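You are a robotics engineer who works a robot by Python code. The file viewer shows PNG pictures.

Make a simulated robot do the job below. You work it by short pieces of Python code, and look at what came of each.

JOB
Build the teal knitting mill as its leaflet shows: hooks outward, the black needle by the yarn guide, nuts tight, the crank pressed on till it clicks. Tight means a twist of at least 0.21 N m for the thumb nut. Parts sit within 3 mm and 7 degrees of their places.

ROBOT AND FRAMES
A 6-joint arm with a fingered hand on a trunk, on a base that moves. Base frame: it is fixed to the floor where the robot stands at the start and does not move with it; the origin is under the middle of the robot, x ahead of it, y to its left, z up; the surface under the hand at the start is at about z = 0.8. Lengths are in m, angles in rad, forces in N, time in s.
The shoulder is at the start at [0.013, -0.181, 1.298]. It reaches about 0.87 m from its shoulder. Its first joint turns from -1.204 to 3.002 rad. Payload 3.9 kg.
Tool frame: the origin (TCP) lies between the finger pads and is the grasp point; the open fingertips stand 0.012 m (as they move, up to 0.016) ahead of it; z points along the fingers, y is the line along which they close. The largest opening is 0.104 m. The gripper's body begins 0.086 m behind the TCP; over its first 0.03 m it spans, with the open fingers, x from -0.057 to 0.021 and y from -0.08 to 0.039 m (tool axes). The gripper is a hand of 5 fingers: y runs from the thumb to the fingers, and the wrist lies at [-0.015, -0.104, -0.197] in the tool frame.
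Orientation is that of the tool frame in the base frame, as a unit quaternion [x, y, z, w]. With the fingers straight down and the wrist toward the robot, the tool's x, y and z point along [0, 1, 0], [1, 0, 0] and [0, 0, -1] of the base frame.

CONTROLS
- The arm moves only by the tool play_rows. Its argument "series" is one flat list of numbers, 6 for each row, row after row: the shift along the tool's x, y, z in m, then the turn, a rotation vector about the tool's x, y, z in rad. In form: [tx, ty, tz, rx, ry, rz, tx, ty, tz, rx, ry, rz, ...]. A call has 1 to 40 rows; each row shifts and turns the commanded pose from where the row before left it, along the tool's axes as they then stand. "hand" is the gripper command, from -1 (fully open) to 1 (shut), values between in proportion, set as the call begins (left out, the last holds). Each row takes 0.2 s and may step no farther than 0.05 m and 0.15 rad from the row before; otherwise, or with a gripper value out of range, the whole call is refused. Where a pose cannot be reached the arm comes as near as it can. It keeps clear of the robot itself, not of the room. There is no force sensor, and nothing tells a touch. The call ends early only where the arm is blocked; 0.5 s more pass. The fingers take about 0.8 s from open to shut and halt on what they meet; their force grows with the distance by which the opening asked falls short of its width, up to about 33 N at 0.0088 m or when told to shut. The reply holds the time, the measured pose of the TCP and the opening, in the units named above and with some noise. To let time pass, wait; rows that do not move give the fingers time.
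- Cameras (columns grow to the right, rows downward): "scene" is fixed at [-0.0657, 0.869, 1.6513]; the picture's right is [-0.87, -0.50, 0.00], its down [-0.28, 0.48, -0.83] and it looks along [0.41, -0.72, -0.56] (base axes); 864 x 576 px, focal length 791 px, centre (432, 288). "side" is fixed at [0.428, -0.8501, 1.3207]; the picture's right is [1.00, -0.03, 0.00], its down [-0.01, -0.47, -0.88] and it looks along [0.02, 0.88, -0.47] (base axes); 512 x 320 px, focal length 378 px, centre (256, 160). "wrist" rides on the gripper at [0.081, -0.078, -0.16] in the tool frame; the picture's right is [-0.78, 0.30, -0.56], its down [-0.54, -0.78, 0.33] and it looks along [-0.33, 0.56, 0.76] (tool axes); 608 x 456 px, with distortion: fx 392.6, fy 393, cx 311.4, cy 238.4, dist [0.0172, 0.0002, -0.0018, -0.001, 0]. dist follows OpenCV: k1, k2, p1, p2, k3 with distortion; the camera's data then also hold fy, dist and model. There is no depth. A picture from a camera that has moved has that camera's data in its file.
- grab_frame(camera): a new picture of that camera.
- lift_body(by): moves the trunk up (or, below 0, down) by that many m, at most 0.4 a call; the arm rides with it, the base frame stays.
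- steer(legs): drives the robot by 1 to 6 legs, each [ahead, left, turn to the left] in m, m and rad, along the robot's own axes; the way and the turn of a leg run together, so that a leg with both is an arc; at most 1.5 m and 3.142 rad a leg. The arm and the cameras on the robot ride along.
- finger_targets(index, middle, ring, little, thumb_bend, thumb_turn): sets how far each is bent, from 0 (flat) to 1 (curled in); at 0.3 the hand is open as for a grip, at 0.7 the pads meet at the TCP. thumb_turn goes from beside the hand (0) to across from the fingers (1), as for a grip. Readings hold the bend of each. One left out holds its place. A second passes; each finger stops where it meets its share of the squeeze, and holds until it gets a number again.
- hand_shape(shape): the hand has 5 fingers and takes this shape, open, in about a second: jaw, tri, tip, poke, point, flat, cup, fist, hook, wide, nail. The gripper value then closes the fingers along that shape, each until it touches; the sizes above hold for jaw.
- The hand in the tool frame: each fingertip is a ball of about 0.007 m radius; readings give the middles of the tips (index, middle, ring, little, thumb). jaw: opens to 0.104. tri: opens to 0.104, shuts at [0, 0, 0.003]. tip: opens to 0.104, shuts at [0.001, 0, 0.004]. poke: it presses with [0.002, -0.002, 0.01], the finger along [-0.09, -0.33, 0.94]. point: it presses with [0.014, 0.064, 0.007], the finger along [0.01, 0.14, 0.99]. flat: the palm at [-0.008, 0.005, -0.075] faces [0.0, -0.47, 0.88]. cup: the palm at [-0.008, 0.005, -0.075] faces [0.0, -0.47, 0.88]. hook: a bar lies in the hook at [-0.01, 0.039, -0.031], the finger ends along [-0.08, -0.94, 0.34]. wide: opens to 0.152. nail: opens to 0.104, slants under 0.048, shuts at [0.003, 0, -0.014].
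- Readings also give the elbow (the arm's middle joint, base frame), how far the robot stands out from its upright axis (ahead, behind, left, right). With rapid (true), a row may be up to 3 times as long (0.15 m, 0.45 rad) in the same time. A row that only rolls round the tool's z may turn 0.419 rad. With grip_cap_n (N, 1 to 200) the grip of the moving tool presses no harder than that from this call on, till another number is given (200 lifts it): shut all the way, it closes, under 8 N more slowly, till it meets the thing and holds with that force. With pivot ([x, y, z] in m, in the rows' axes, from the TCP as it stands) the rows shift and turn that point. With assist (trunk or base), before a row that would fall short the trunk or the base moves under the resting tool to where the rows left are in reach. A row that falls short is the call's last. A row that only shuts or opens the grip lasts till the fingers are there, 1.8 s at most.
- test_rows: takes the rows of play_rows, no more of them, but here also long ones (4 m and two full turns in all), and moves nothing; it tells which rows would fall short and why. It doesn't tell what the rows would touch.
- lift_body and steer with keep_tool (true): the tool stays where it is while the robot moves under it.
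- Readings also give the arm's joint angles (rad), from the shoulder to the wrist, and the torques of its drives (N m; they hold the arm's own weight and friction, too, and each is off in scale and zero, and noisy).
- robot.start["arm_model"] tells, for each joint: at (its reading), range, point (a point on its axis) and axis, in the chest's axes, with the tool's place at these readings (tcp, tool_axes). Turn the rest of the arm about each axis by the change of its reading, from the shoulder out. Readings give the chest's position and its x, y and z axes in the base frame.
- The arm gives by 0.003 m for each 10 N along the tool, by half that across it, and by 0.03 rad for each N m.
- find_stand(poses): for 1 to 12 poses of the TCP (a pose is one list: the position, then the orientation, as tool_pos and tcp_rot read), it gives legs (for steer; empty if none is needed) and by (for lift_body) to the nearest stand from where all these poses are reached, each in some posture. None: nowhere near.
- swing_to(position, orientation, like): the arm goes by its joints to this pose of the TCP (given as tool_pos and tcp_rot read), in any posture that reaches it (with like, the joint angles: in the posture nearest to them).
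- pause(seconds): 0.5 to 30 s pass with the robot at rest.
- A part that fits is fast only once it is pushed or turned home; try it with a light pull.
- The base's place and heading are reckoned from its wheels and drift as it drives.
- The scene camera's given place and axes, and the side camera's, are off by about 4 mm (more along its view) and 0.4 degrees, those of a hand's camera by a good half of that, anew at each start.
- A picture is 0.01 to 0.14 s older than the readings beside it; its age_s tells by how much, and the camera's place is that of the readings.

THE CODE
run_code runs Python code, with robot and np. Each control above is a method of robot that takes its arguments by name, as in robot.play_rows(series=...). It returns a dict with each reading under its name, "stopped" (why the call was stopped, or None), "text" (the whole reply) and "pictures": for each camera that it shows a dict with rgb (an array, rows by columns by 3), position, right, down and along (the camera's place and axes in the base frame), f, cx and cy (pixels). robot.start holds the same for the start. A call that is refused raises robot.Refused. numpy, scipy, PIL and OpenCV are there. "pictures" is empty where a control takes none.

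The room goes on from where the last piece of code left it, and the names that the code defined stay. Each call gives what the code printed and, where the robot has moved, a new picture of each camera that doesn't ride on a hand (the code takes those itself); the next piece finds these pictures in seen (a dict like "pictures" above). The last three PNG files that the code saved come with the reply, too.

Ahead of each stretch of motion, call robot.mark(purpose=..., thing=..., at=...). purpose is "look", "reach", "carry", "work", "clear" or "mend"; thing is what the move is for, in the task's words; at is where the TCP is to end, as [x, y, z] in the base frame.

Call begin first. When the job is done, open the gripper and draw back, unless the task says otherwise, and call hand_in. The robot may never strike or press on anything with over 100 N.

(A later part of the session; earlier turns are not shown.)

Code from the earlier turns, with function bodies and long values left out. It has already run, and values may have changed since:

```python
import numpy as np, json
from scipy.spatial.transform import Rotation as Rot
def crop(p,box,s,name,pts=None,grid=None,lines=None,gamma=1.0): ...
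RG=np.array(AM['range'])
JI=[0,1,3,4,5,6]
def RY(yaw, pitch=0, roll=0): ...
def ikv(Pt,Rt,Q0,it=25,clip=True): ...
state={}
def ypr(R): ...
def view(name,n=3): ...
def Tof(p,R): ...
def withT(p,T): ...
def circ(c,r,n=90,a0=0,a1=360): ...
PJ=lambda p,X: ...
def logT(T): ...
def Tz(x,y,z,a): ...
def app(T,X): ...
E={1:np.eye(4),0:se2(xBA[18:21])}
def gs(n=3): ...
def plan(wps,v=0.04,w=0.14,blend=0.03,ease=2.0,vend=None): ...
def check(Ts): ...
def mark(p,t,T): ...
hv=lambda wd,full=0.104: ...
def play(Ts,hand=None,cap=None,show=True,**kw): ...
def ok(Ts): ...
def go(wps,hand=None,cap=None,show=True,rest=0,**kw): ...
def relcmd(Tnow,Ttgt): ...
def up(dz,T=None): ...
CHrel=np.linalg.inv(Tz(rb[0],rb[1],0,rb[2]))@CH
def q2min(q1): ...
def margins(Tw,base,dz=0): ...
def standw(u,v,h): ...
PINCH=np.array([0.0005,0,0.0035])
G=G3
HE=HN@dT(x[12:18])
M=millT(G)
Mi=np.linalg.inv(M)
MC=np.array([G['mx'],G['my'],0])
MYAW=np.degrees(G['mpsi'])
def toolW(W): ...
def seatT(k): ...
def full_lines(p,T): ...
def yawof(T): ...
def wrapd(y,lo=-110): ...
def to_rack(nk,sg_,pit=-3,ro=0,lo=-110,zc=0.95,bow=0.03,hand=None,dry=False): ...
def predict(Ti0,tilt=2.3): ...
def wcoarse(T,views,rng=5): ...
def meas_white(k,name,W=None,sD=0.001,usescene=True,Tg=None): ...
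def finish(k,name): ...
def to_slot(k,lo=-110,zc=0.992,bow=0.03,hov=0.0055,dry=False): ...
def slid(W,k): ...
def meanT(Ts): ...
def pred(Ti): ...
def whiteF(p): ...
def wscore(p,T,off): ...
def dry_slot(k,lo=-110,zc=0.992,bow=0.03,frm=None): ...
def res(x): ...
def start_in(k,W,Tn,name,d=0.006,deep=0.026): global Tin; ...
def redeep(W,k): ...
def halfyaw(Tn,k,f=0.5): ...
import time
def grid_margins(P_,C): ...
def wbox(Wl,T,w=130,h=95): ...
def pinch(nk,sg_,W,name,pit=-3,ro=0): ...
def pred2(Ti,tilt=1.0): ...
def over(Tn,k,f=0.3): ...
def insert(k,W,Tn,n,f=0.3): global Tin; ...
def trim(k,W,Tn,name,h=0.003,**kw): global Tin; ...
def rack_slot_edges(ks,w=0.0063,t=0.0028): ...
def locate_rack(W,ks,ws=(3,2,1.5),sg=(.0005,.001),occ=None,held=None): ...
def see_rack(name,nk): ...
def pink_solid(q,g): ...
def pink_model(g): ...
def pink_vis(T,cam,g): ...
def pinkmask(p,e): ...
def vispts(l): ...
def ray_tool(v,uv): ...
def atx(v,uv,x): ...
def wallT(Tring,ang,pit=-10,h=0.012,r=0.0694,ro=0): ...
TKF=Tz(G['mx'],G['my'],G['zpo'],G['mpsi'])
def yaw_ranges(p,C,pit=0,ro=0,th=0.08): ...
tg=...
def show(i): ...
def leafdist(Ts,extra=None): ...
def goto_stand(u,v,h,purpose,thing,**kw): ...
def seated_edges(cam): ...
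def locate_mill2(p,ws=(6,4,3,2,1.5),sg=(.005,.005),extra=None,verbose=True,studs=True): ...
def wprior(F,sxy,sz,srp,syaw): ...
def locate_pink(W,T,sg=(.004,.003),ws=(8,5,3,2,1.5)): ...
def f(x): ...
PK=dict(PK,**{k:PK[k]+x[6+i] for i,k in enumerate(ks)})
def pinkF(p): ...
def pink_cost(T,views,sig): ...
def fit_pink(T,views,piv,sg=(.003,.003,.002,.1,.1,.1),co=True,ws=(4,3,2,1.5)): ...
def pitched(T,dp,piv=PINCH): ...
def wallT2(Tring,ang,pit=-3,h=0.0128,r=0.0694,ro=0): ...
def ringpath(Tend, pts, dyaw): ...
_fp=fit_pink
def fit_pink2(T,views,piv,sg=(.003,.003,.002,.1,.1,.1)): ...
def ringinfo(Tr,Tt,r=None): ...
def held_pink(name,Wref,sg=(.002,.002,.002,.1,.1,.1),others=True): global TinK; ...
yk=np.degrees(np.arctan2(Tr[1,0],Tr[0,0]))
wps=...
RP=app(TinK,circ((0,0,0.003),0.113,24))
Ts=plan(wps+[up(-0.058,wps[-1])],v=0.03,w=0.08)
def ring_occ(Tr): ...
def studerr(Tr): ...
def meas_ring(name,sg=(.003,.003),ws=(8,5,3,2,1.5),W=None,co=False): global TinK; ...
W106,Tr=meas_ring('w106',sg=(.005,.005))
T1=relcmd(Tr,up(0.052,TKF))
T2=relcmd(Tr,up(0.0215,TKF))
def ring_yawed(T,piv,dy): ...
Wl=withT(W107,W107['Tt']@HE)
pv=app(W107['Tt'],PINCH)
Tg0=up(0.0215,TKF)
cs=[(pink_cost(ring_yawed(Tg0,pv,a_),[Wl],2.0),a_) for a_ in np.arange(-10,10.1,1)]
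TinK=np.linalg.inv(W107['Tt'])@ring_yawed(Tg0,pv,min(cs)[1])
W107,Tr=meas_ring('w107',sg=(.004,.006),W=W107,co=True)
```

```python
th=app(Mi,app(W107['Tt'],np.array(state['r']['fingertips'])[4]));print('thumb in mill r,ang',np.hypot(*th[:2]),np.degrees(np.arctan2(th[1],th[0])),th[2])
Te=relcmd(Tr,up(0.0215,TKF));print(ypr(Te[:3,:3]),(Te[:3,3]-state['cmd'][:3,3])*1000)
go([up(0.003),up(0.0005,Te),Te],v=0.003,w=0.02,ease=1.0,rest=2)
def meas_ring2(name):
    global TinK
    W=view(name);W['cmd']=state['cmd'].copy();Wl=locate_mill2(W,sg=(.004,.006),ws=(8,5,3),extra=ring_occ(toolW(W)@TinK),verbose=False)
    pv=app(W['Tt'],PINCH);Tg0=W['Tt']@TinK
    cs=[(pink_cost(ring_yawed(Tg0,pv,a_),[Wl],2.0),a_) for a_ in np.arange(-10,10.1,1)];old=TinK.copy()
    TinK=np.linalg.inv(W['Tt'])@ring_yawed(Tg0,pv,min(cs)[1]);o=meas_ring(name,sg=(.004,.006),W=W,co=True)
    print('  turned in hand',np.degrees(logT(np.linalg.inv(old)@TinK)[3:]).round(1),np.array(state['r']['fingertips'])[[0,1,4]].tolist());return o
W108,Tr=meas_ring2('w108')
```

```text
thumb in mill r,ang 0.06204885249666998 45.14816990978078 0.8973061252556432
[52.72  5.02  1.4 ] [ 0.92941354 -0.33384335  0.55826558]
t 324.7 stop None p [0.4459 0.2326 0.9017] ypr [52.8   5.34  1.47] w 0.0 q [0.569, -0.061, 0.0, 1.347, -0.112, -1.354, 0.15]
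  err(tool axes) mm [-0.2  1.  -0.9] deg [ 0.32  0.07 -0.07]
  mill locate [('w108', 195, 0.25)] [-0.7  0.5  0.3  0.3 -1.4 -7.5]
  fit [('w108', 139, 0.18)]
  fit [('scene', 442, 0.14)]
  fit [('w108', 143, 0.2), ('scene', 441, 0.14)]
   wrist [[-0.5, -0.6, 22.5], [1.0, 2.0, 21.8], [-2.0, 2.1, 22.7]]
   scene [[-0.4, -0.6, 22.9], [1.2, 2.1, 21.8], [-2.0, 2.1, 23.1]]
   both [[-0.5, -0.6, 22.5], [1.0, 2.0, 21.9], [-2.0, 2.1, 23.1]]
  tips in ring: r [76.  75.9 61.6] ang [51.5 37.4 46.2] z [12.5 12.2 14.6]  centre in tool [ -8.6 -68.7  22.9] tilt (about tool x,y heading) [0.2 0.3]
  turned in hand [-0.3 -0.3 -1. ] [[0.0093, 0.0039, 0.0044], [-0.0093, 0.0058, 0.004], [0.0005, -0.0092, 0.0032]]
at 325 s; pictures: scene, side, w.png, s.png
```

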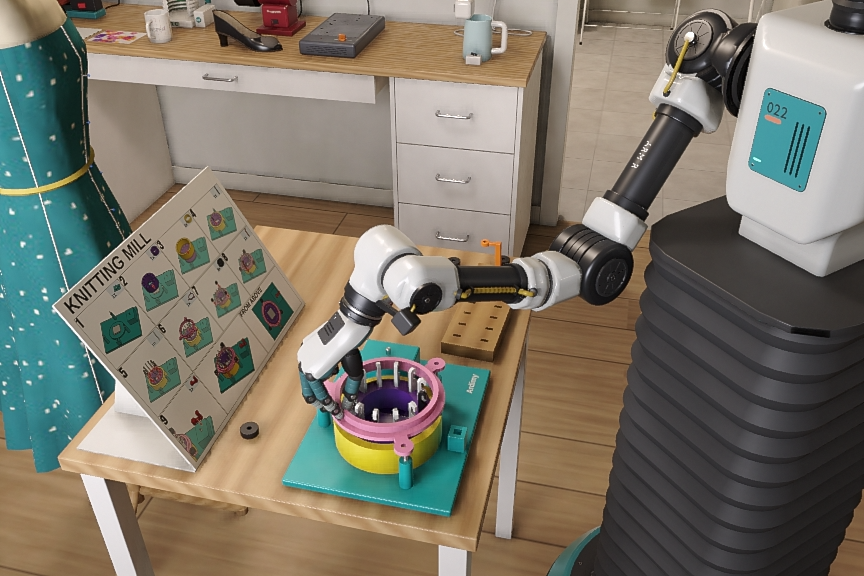

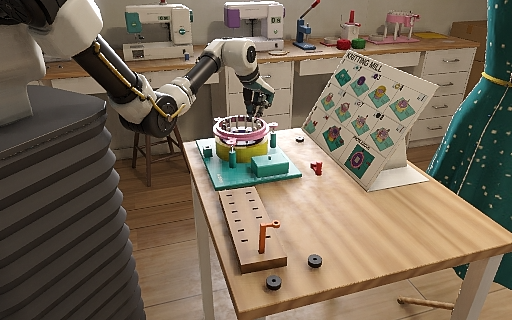

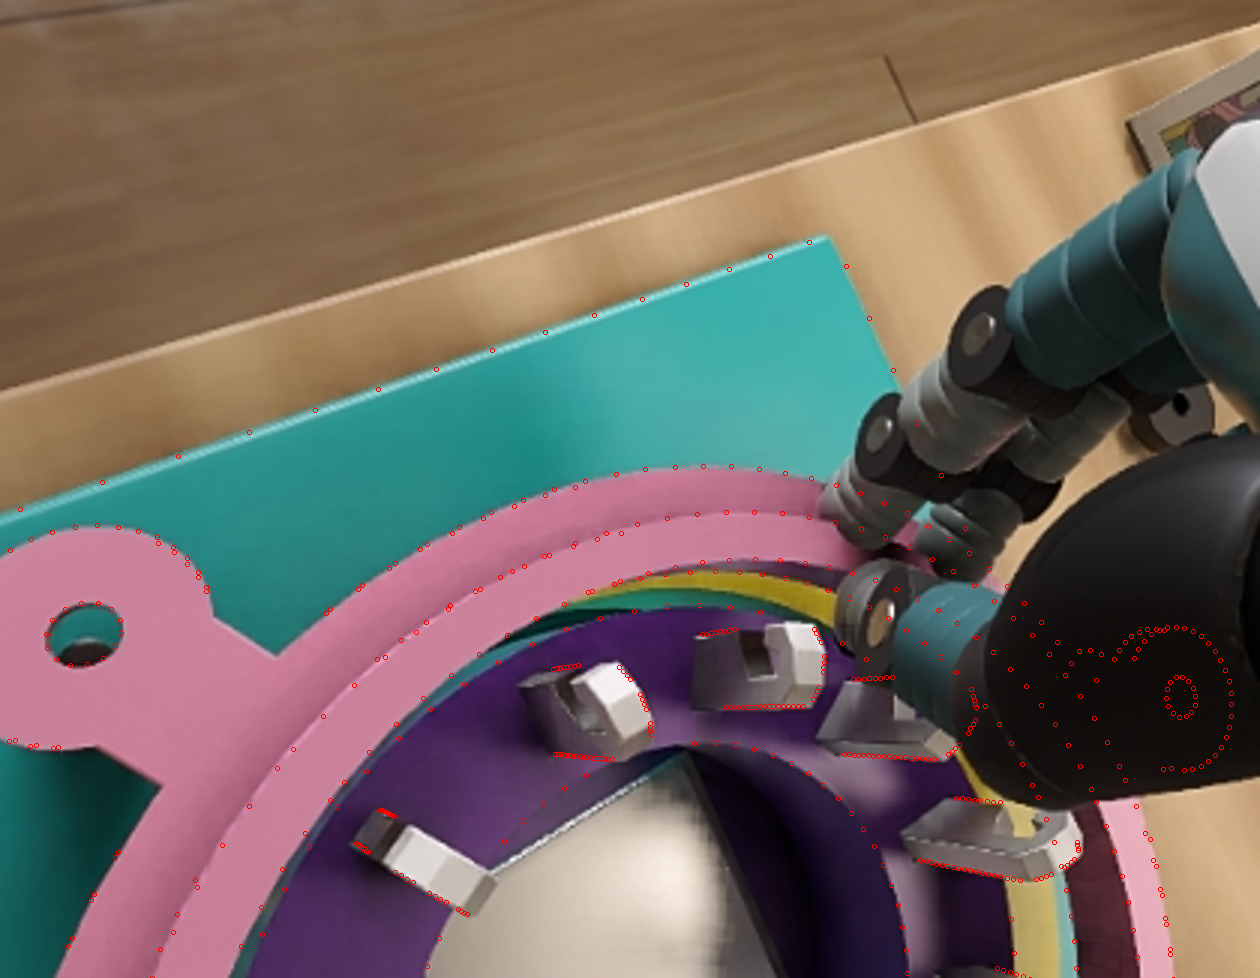

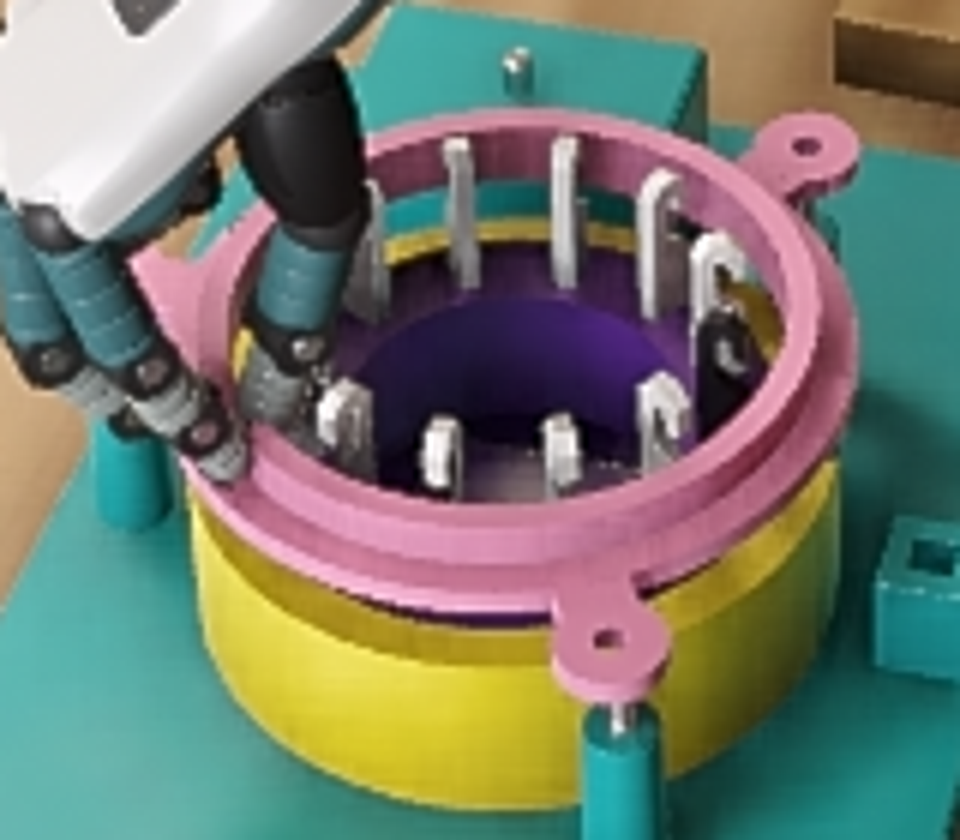

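```python
Te=relcmd(Tr,up(0.0188,TKF))
go([up(0.001,Te),Te],v=0.002,w=0.01,ease=1.0,rest=2)
W109,Tr=meas_ring2('w109')
```

```text
t 326.0 stop None p [0.4452 0.2323 0.8964] ypr [53.8   5.03  2.1 ] w 0.0 q [0.56, -0.052, 0.0, 1.353, -0.087, -1.342, 0.134]
  err(tool axes) mm [0.2 1.  1.1] deg [ 0.25  0.36 -0.04]
  mill locate [('w109', 191, 0.33)] [-1.1  0.2 -0.3  0.3 -1.4 -7.8]
  fit [('w109', 144, 0.18)]
  fit [('scene', 413, 0.16)]
  fit [('w109', 147, 0.18), ('scene', 412, 0.16)]
   wrist [[-0.3, -0.3, 17.9], [0.0, 0.3, 17.8], [-0.6, 0.3, 17.8]]
   scene [[-0.7, 0.6, 19.0], [-0.2, 1.5, 18.9], [-1.2, 1.5, 18.4]]
   both [[-0.3, -0.3, 18.1], [0.1, 0.3, 17.8], [-0.7, 0.3, 17.4]]
  tips in ring: r [76.1 76.9 61.8] ang [51.6 37.1 46.3] z [12.5 12.3 14.6]  centre in tool [ -8.5 -68.8  23. ] tilt (about tool x,y heading) [-0.2  0. ]
  turned in hand [-0.2 -0.3 -0.2] [[0.0093, 0.0039, 0.0044], [-0.0098, 0.0066, 0.0037], [0.0005, -0.0092, 0.0032]]
at 326 s; pictures: scene, side, w.png, s.png
```

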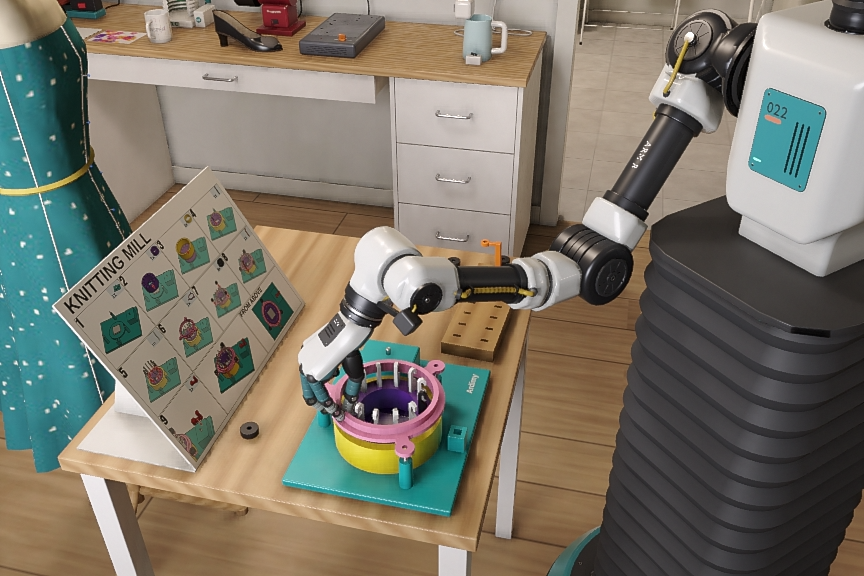

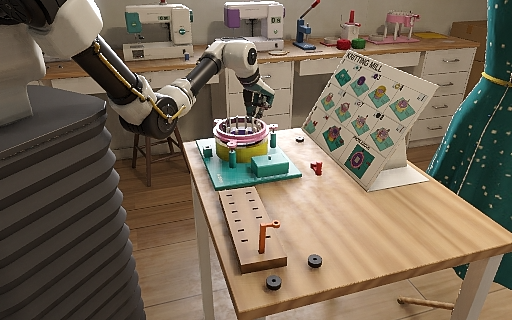

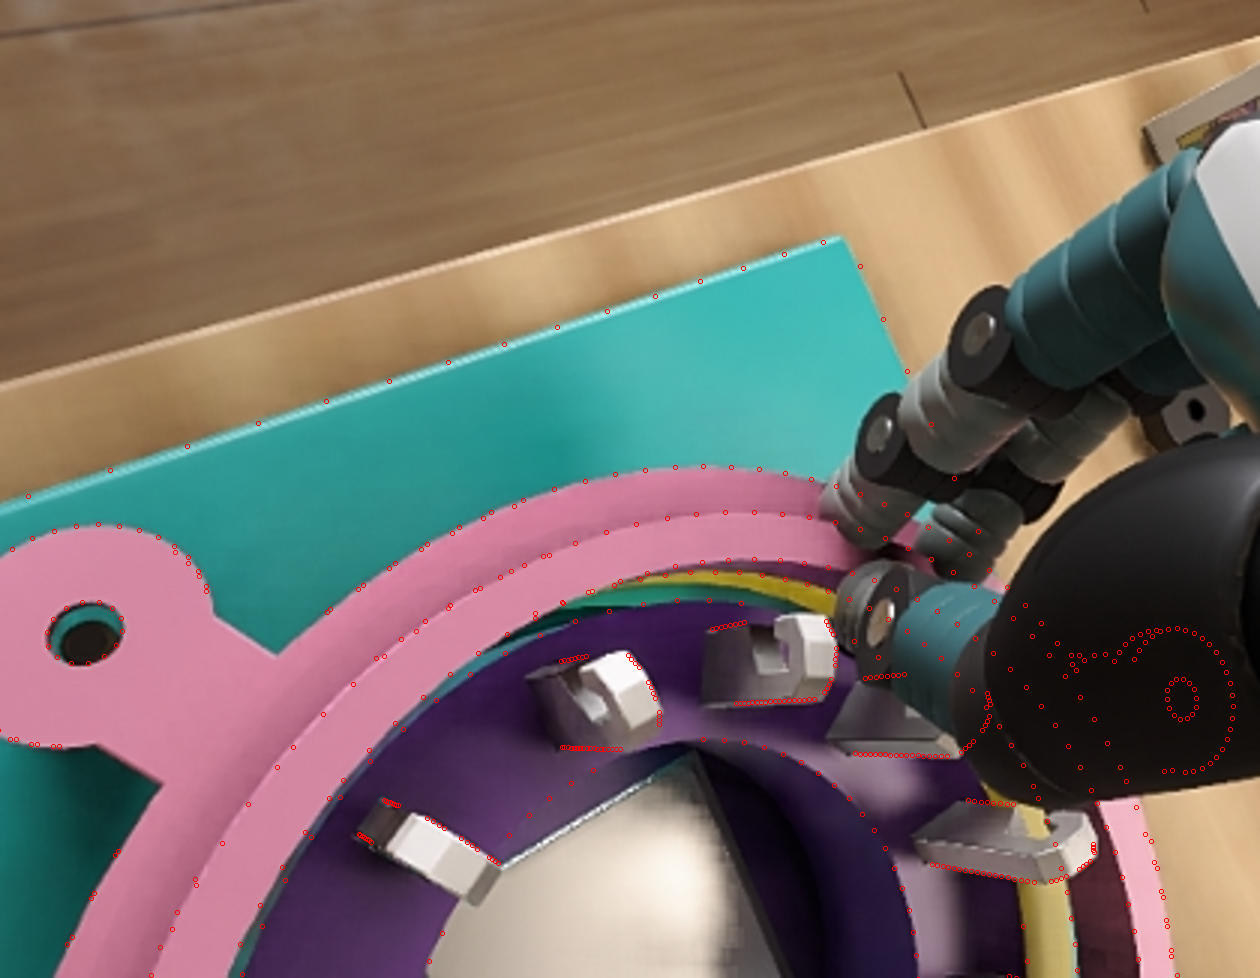

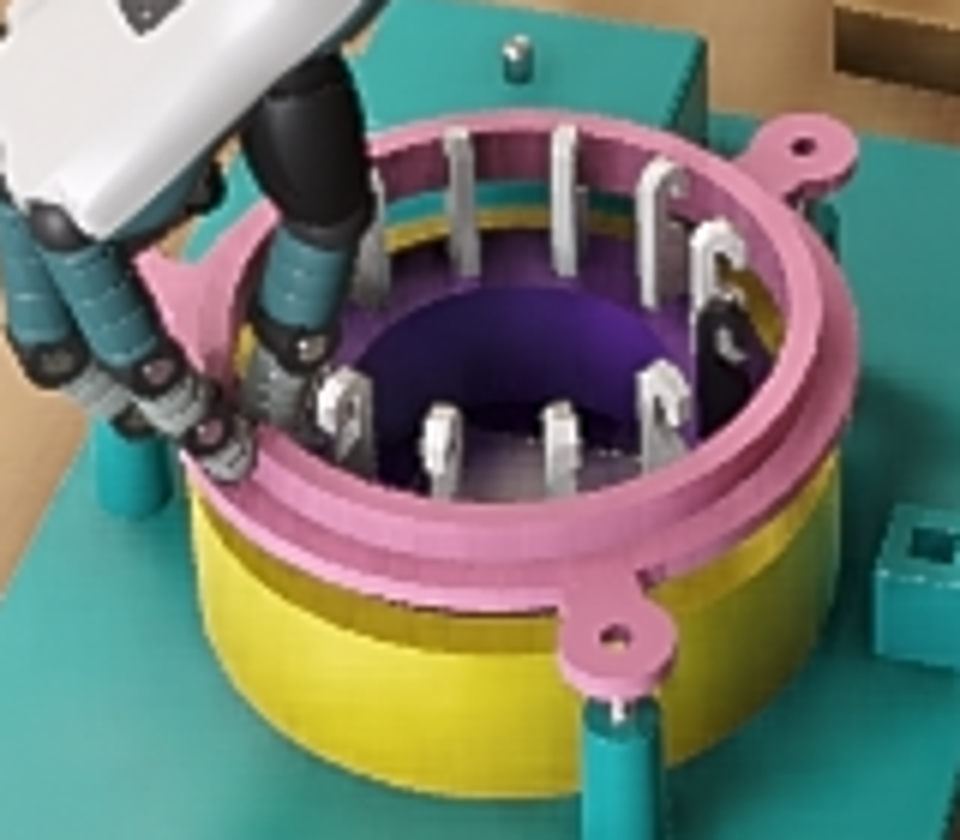

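```python
Te=up(-0.007);Te[:3,3]+=M[:3,:3]@np.array([0.0003,-0.0003,0])
go([Te],v=0.0015,ease=1.0,rest=2)
W110,Tr=meas_ring2('w110')
```

```text
t 327.7 stop None p [0.4465 0.2317 0.8904] ypr [53.8   5.03  2.1 ] w 0.0 q [0.555, -0.052, 0.0, 1.337, -0.087, -1.323, 0.136]
  err(tool axes) mm [-0.7  1.2  0. ] deg [ 0.25  0.36 -0.04]
  mill locate [('w110', 182, 0.34)] [-0.9  0.8  0.3  0.4 -0.9 -3.9]
  fit [('w110', 124, 0.19)]
  fit [('scene', 414, 0.14)]
  fit [('w110', 135, 0.23), ('scene', 414, 0.17)]
   wrist [[0.3, 0.3, 10.0], [-0.2, -0.7, 13.2], [1.0, -0.7, 10.8]]
   scene [[-0.1, 1.0, 11.0], [-0.7, -0.2, 14.0], [0.5, -0.1, 11.8]]
   both [[0.2, 0.1, 10.3], [-0.3, -0.7, 13.3], [0.7, -0.7, 11.2]]
  tips in ring: r [76.4 76.2 62. ] ang [51.2 37.7 46.1] z [12.1 11.8 14.3]  centre in tool [ -8.8 -69.1  22.4] tilt (about tool x,y heading) [ 0.2 -1. ]
  turned in hand [0.6 1.  0.8] [[0.0093, 0.0039, 0.0044], [-0.0085, 0.0058, 0.0042], [0.0005, -0.0092, 0.0032]]
at 328 s; pictures: scene, side, w.png, s.png
```

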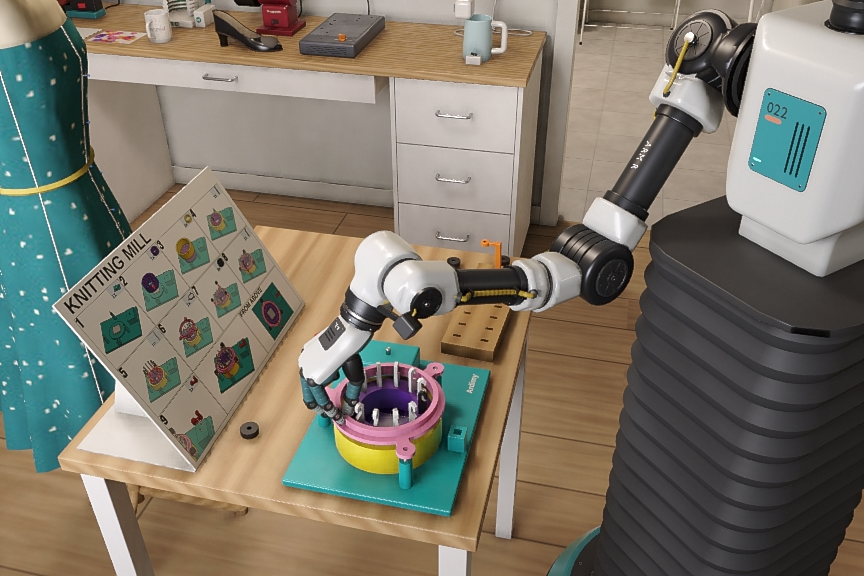

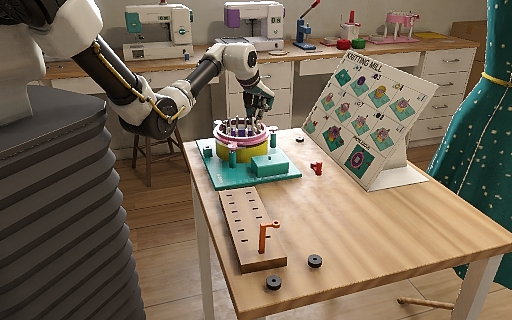

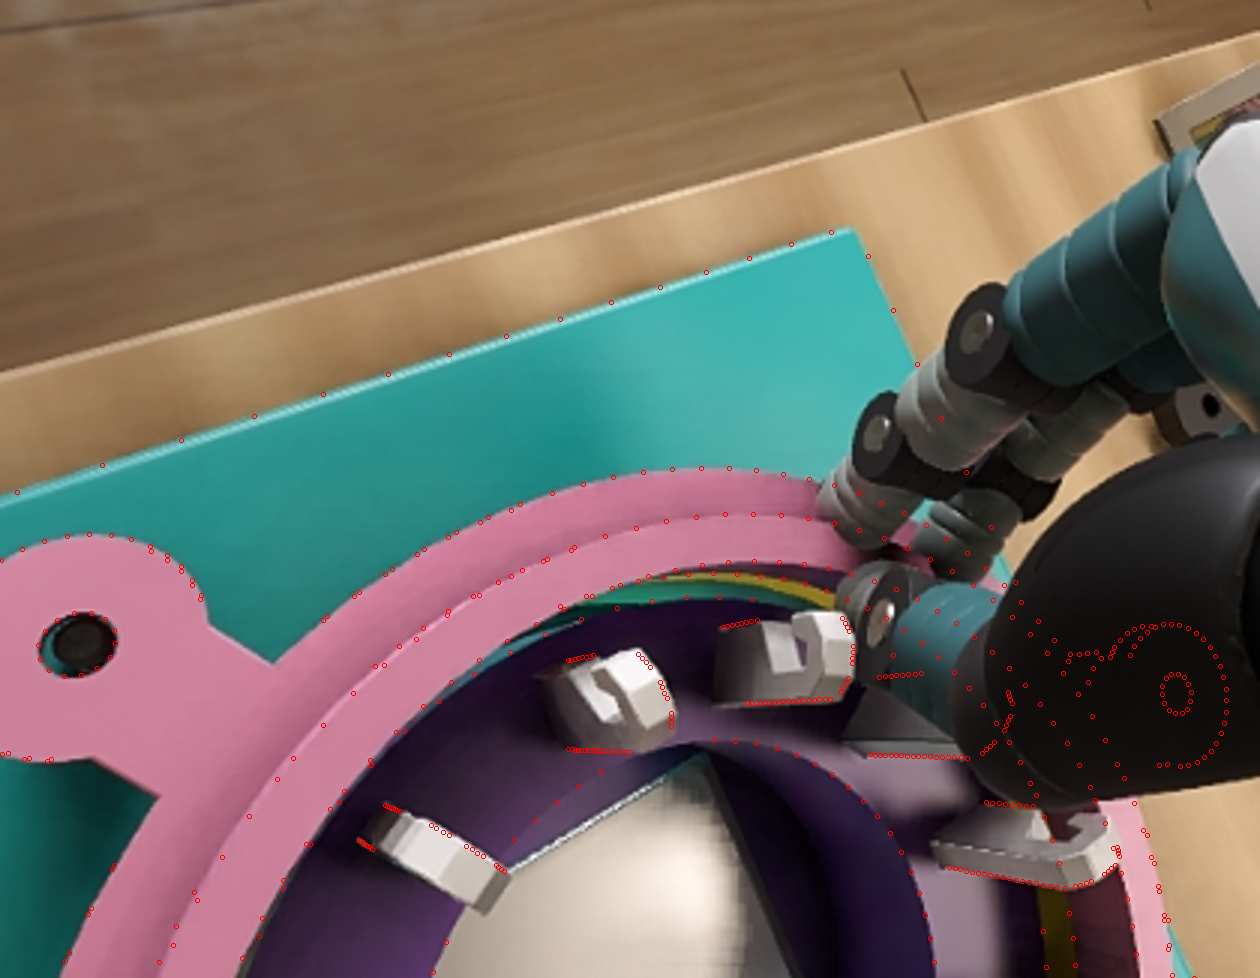

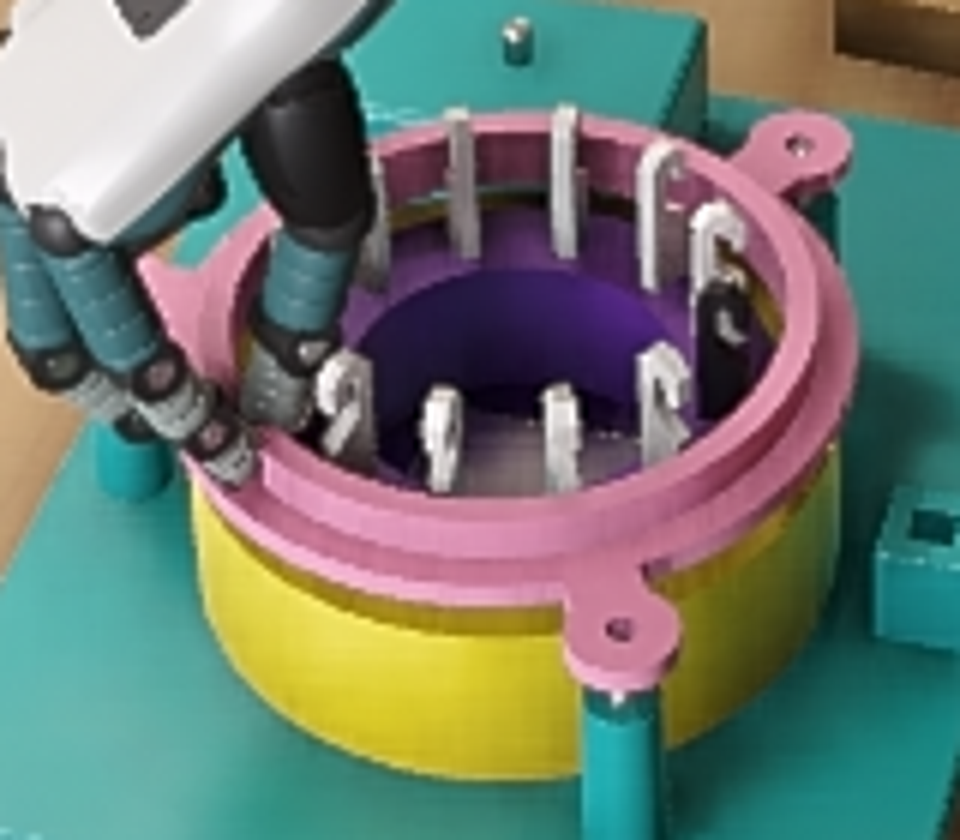

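```python
Te=up(-0.0095)
go([Te],v=0.003,ease=1.0,show=False)
mark('clear','pink top ring',up(0.07))
play([state['cmd']],hv(0.0115));print(state['r']['fingertips'])
W111=view('w111');W111['cmd']=state['cmd'].copy();TinK=np.linalg.inv(toolW(W111))@TKF
W111,Tr=meas_ring('w111',sg=(.004,.006),W=W111,co=True)
th=app(Mi,app(W111['Tt'],np.array(state['r']['fingertips'])[4]));print('thumb in mill r,ang',np.hypot(*th[:2]),np.degrees(np.arctan2(th[1],th[0])),th[2])
```

```text
t 330.4 stop None p [0.4445 0.2325 0.8807] ypr [53.8   5.14  2.06] w 0.012 q [0.55, -0.052, 0.0, 1.314, -0.087, -1.297, 0.138]
  err(tool axes) mm [1.3 0.7 0.3] deg [ 0.36  0.33 -0.04]
[[0.009, 0.012, 0.0043], [-0.0091, 0.0117, 0.0031], [-0.0253, -0.007, -0.0587], [-0.0377, -0.0079, -0.0668], [0.0002, -0.0139, 0.0023]]
  mill locate [('w111', 176, 0.29)] [-1.4  0.6  0.3  0.5 -1.1 -7.4]
  fit [('w111', 132, 0.18)]
  fit [('scene', 396, 0.18)]
  fit [('w111', 141, 0.18), ('scene', 393, 0.17)]
   wrist [[0.1, -0.5, -0.1], [-0.3, -1.1, -0.2], [0.5, -1.1, 0.4]]
   scene [[-0.0, 0.3, 0.7], [-0.3, -0.3, 0.2], [0.3, -0.3, -0.1]]
   both [[0.2, -0.4, 0.1], [-0.2, -1.1, -0.6], [0.6, -1.1, -0.8]]
  tips in ring: r [84.2 82.  57.4] ang [50.4 38.  47.2] z [13.8 14.3 17.9]  centre in tool [ -9.8 -68.6  25.1] tilt (about tool x,y heading) [-0.3  0.2]
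thumb in mill r,ang 0.05680407082277151 46.8344362607507 0.8795269591031237
at 330 s; pictures: scene, side, w.png, s.png
```

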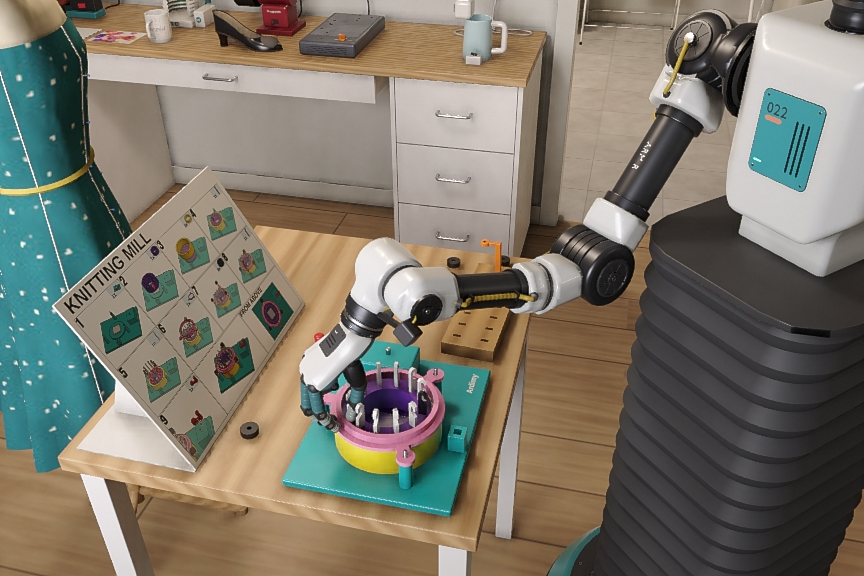

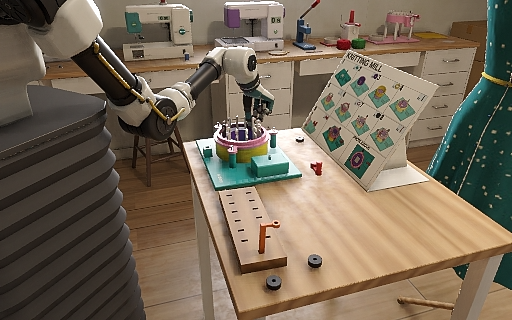

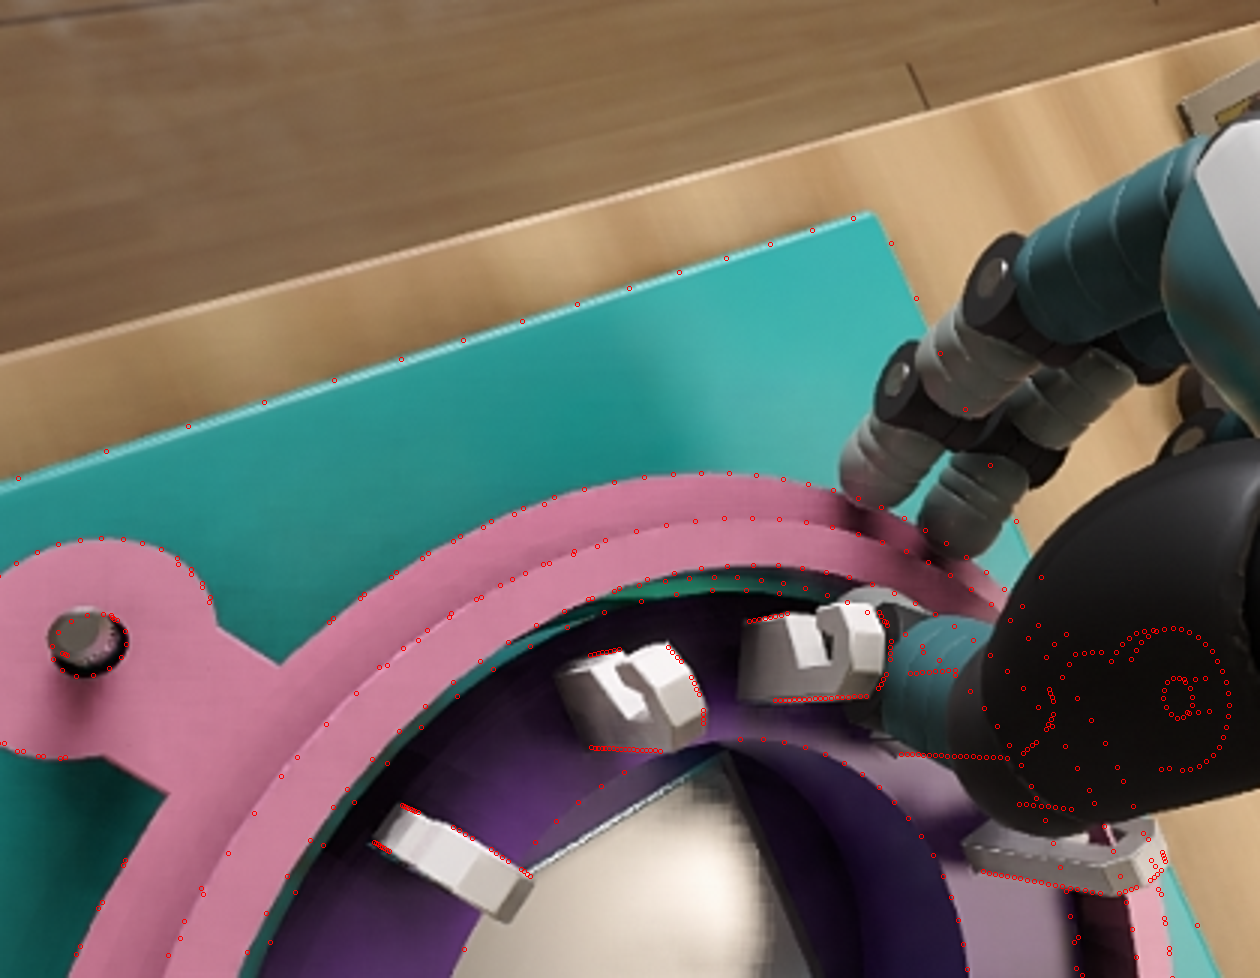

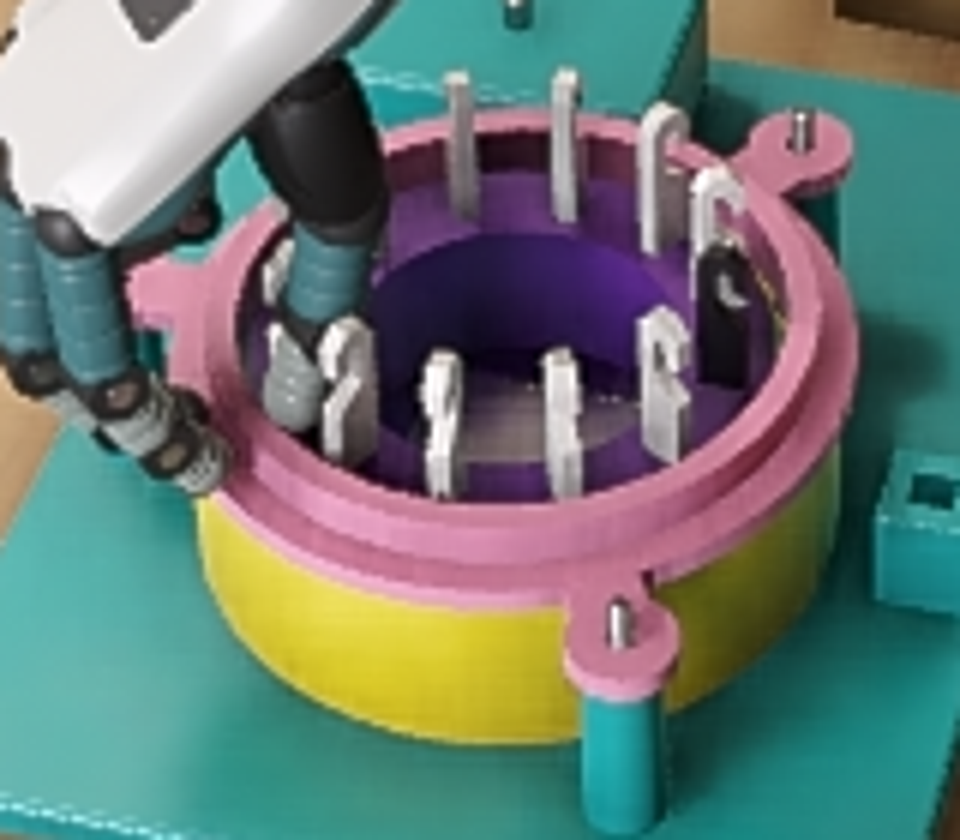

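```python
dd=W111['Tt'][:3,3]-(E[4]@state['cmd'])[:3,3];print(dd*1000)
Ta=state['cmd']@Tz(-0.0025,0,0,0)
go([up(0.003,Ta),up(0.055,Ta)],v=[0.003,0.018],ease=1.0,rest=1)
W112=view('w112');W112['cmd']=state['cmd'].copy();Wl=locate_mill2(W112,sg=(.004,.006),ws=(8,5,3,2),extra=ring_occ(TKF))
s=gs(6);c=PJ(s,np.r_[MC[:2],0.88])[0];crop(s,(c[0]-85,c[1]-70,c[0]+75,c[1]+70),6,'s.png',pts=PJ(s,np.array([seatT(k)[:3,3] for k in range(12)])))
crop(Wl,(0,130,608,456),2,'w.png',pts=Wl['pts'])
def solve_many(Tw,base,dz,Q0,it=8):
    n=len(Tw);B=np.tile(np.eye(4),(n,1,1));c,s_=np.cos(base[:,2]),np.sin(base[:,2]);B[:,0,0]=c;B[:,0,1]=-s_;B[:,1,0]=s_;B[:,1,1]=c;B[:,:2,3]=base[:,:2];B[:,2,3]=dz
    T=np.linalg.inv(B@CHrel)@Tw;Q,e=ikv(T[:,:3,3],T[:,:3,:3],Q0,it,clip=False)
    m=np.minimum(Q-RG[:,0],RG[:,1]-Q);m[:,3]=np.minimum(m[:,3],(Q[:,3]-0.3)*0.6);m=np.minimum(m[:,JI].min(1),Q[:,1]-q2min(Q[:,0]));m=np.minimum(m,-Q[:,5]-0.25)
    return np.where(e<2e-3,m,-1),Q
def sweep(p,C,pit=0,ro=0,th=0.06,step=10):
    n=len(C);base=np.array([standw(*c[1:]) for c in C]);ys=np.arange(-90,151,30)
    m,Q=margins(np.tile(np.array([Tof(p,RY(y,pit,ro)) for y in ys]),(n,1,1)),np.repeat(base,len(ys),0),np.repeat(C[:,0],len(ys)))
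    m=m.reshape(n,-1);j=m.argmax(1);Q0=Q.reshape(n,len(ys),7)[np.arange(n),j];y0=ys[j].astype(float);good=m.max(1)>th;out=[]
    for sg_ in(-1,1):
        Q=Q0.copy();y=y0.copy();al=good.copy()
        for k in range(30):
            if not al.any():break
            i=np.where(al)[0];Tw=np.tile(np.eye(4),(len(i),1,1));Tw[:,:3,3]=p;Tw[:,:3,:3]=Rot.from_euler('z',(y[i]+sg_*step)[:,None],degrees=True).as_matrix()@RY(0,pit,ro)
            mm,Qn=solve_many(Tw,base[i],C[i,0],Q[i],6);k_=(mm>th)&(np.abs(Qn-Q[i]).max(1)<0.7);al[i[~k_]]=False;Q[i[k_]]=Qn[k_];y[i[k_]]+=sg_*step
        out.append(y)
    return np.where(good[:,None],np.c_[out[1]-out[0]+1,out[0],out[1]],0)
C=np.array([(dz,u,v,h) for dz in(0,) for u in(-0.46,-0.5,-0.54,-0.58,-0.62,-0.66) for v in(-0.22,-0.16,-0.1,-0.04,0.02,0.08,0.14,0.2) for h in(10,20,30,40,50)])
t0=time.time();YR={k:sweep(p,C) for k,p in tg.items()};print(time.time()-t0)
def show(i):print(C[i],' '.join('%s[%d,%d]'%(k,*YR[k][i,1:]) for k in YR))
has=lambda k,y:(YR[k][:,0]>0)&(YR[k][:,1]<=y)&(YR[k][:,2]>=y)
print('A+n1');[show(i) for i in np.argsort(-(YR['A'][:,0]*(has('n1',16)|has('n1',105)|has('n1',-74))-100*np.hypot(C[:,1]+.52,C[:,2]+.22)))[:5]]
print('BC+n2n3');[show(i) for i in np.argsort(-(np.minimum(YR['B'][:,0],YR['C'][:,0])*(YR['n2'][:,0]>15)*(YR['n3'][:,0]>15)))[:8]]
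print('guide');[[show(i) for i in np.where(has('gd',y-3)&has('so',y))[0][:6]] for y in(-74,16,106)]
```

```text
[ 0.82297495  0.44274401 -0.49095995]
t 332.1 stop None p [0.4465 0.2282 0.9369] ypr [53.8   5.14  2.06] w 0.0121 q [0.595, -0.049, 0.0, 1.428, -0.082, -1.454, 0.126]
  err(tool axes) mm [-0.3 -1.7 -0.8] deg [ 0.36  0.33 -0.04]
  mill locate [('w112', 269, 0.25)] [-0.6  1.6  0.1  0.2 -1.3 -7.7]
13.560241222381592
A+n1
[ 0.   -0.46 -0.22 50.  ] A[-70,180] B[120,160] C[80,160] n1[0,90] n2[0,0] n3[0,0] gd[0,0] so[0,0] hub[-70,140] sh[10,170]
[ 0.  -0.5 -0.1 40. ] A[-90,160] B[100,140] C[40,160] n1[0,80] n2[0,0] n3[0,0] gd[0,0] so[100,140] hub[-60,110] sh[-50,160]
[ 0.   -0.5  -0.16 50.  ] A[-70,170] B[90,160] C[40,170] n1[0,80] n2[0,0] n3[0,0] gd[0,0] so[90,160] hub[-70,120] sh[-30,170]
[ 0.   -0.54 -0.1  50.  ] A[-80,150] B[60,160] C[-30,70] n1[0,70] n2[0,0] n3[0,0] gd[0,0] so[60,170] hub[-60,100] sh[-40,40]
[ 0.   -0.5   0.14 20.  ] A[-110,140] B[60,130] C[-60,140] n1[-20,60] n2[-80,10] n3[-110,-40] gd[0,0] so[30,140] hub[-60,60] sh[-80,130]
BC+n2n3
[ 0.0e+00 -6.6e-01  2.0e-02  3.0e+01] A[-10,60] B[-70,140] C[-70,140] n1[0,0] n2[-30,0] n3[-90,-10] gd[-120,-50] so[-60,140] hub[0,0] sh[-70,90]
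[ 0.0e+00 -6.6e-01  2.0e-02  4.0e+01] A[-30,80] B[-70,160] C[-60,150] n1[0,0] n2[-50,0] n3[-100,-40] gd[0,0] so[-40,150] hub[0,0] sh[-80,100]
[ 0.   -0.66 -0.1  40.  ] A[0,70] B[-40,140] C[-60,150] n1[0,0] n2[-80,50] n3[-130,-50] gd[-100,-80] so[10,150] hub[0,0] sh[-70,110]
[ 0.   -0.62  0.08 30.  ] A[-50,90] B[0,140] C[-60,140] n1[0,0] n2[-40,-10] n3[-90,-20] gd[0,0] so[-50,140] hub[0,0] sh[-90,100]
[ 0.   -0.66 -0.16 40.  ] A[30,50] B[-20,120] C[-80,160] n1[0,0] n2[-90,70] n3[-140,-30] gd[-80,-50] so[40,160] hub[0,0] sh[-50,110]
[ 0.   -0.58  0.08 30.  ] A[-70,110] B[30,140] C[-50,150] n1[0,0] n2[-70,10] n3[-110,-40] gd[0,0] so[10,150] hub[-20,40] sh[-90,130]
[ 0.0e+00 -6.2e-01  2.0e-02  3.0e+01] A[-40,90] B[40,150] C[-60,140] n1[0,0] n2[-60,20] n3[-110,-20] gd[0,0] so[30,140] hub[0,0] sh[-90,110]
[ 0.   -0.66 -0.04 30.  ] A[0,50] B[30,130] C[-80,160] n1[0,0] n2[-60,30] n3[-100,0] gd[-110,-40] so[30,140] hub[0,0] sh[-60,90]
guide
[ 0.   -0.54  0.2  10.  ] A[-70,90] B[50,120] C[-80,120] n1[0,0] n2[0,0] n3[0,0] gd[-100,30] so[10,120] hub[0,0] sh[-100,100]
[ 0.   -0.62  0.14 20.  ] A[-40,70] B[20,140] C[-80,130] n1[0,0] n2[0,0] n3[-40,-20] gd[-100,30] so[-20,130] hub[0,0] sh[-80,80]
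[ 0.   -0.66  0.08 20.  ] A[0,40] B[30,130] C[-110,130] n1[0,0] n2[0,0] n3[-50,0] gd[-90,40] so[10,130] hub[0,0] sh[-50,70]
[ 0.   -0.66  0.14 20.  ] A[-10,40] B[-80,130] C[-110,120] n1[0,0] n2[0,0] n3[0,0] gd[-80,20] so[-70,130] hub[0,0] sh[-60,60]
[ 0.   -0.46  0.08 20.  ] A[10,130] B[110,120] C[10,140] n1[-40,90] n2[-120,-20] n3[-150,-80] gd[100,170] so[70,130] hub[-80,90] sh[-70,130]
[ 0.   -0.5   0.08 30.  ] A[-70,140] B[60,140] C[-50,30] n1[-30,80] n2[-110,-40] n3[0,0] gd[100,170] so[40,150] hub[-70,80] sh[-60,50]
[ 0.   -0.62 -0.1  20.  ] A[0,0] B[100,120] C[50,160] n1[0,0] n2[-70,60] n3[-120,90] gd[-80,130] so[100,140] hub[0,0] sh[-50,100]
[ 0.   -0.66 -0.22 30.  ] A[0,0] B[0,0] C[40,130] n1[0,0] n2[-70,80] n3[-130,120] gd[-70,140] so[90,140] hub[0,0] sh[-20,90]
[ 0.   -0.66 -0.16 20.  ] A[0,0] B[0,0] C[50,120] n1[0,0] n2[-60,50] n3[-110,90] gd[-90,130] so[100,140] hub[0,0] sh[-20,80]
[ 0.   -0.66 -0.1  20.  ] A[0,0] B[80,100] C[30,130] n1[0,0] n2[-50,40] n3[-100,70] gd[-110,110] so[80,150] hub[0,0] sh[-30,80]
at 332 s; pictures: scene, side, s.png, w.png
```

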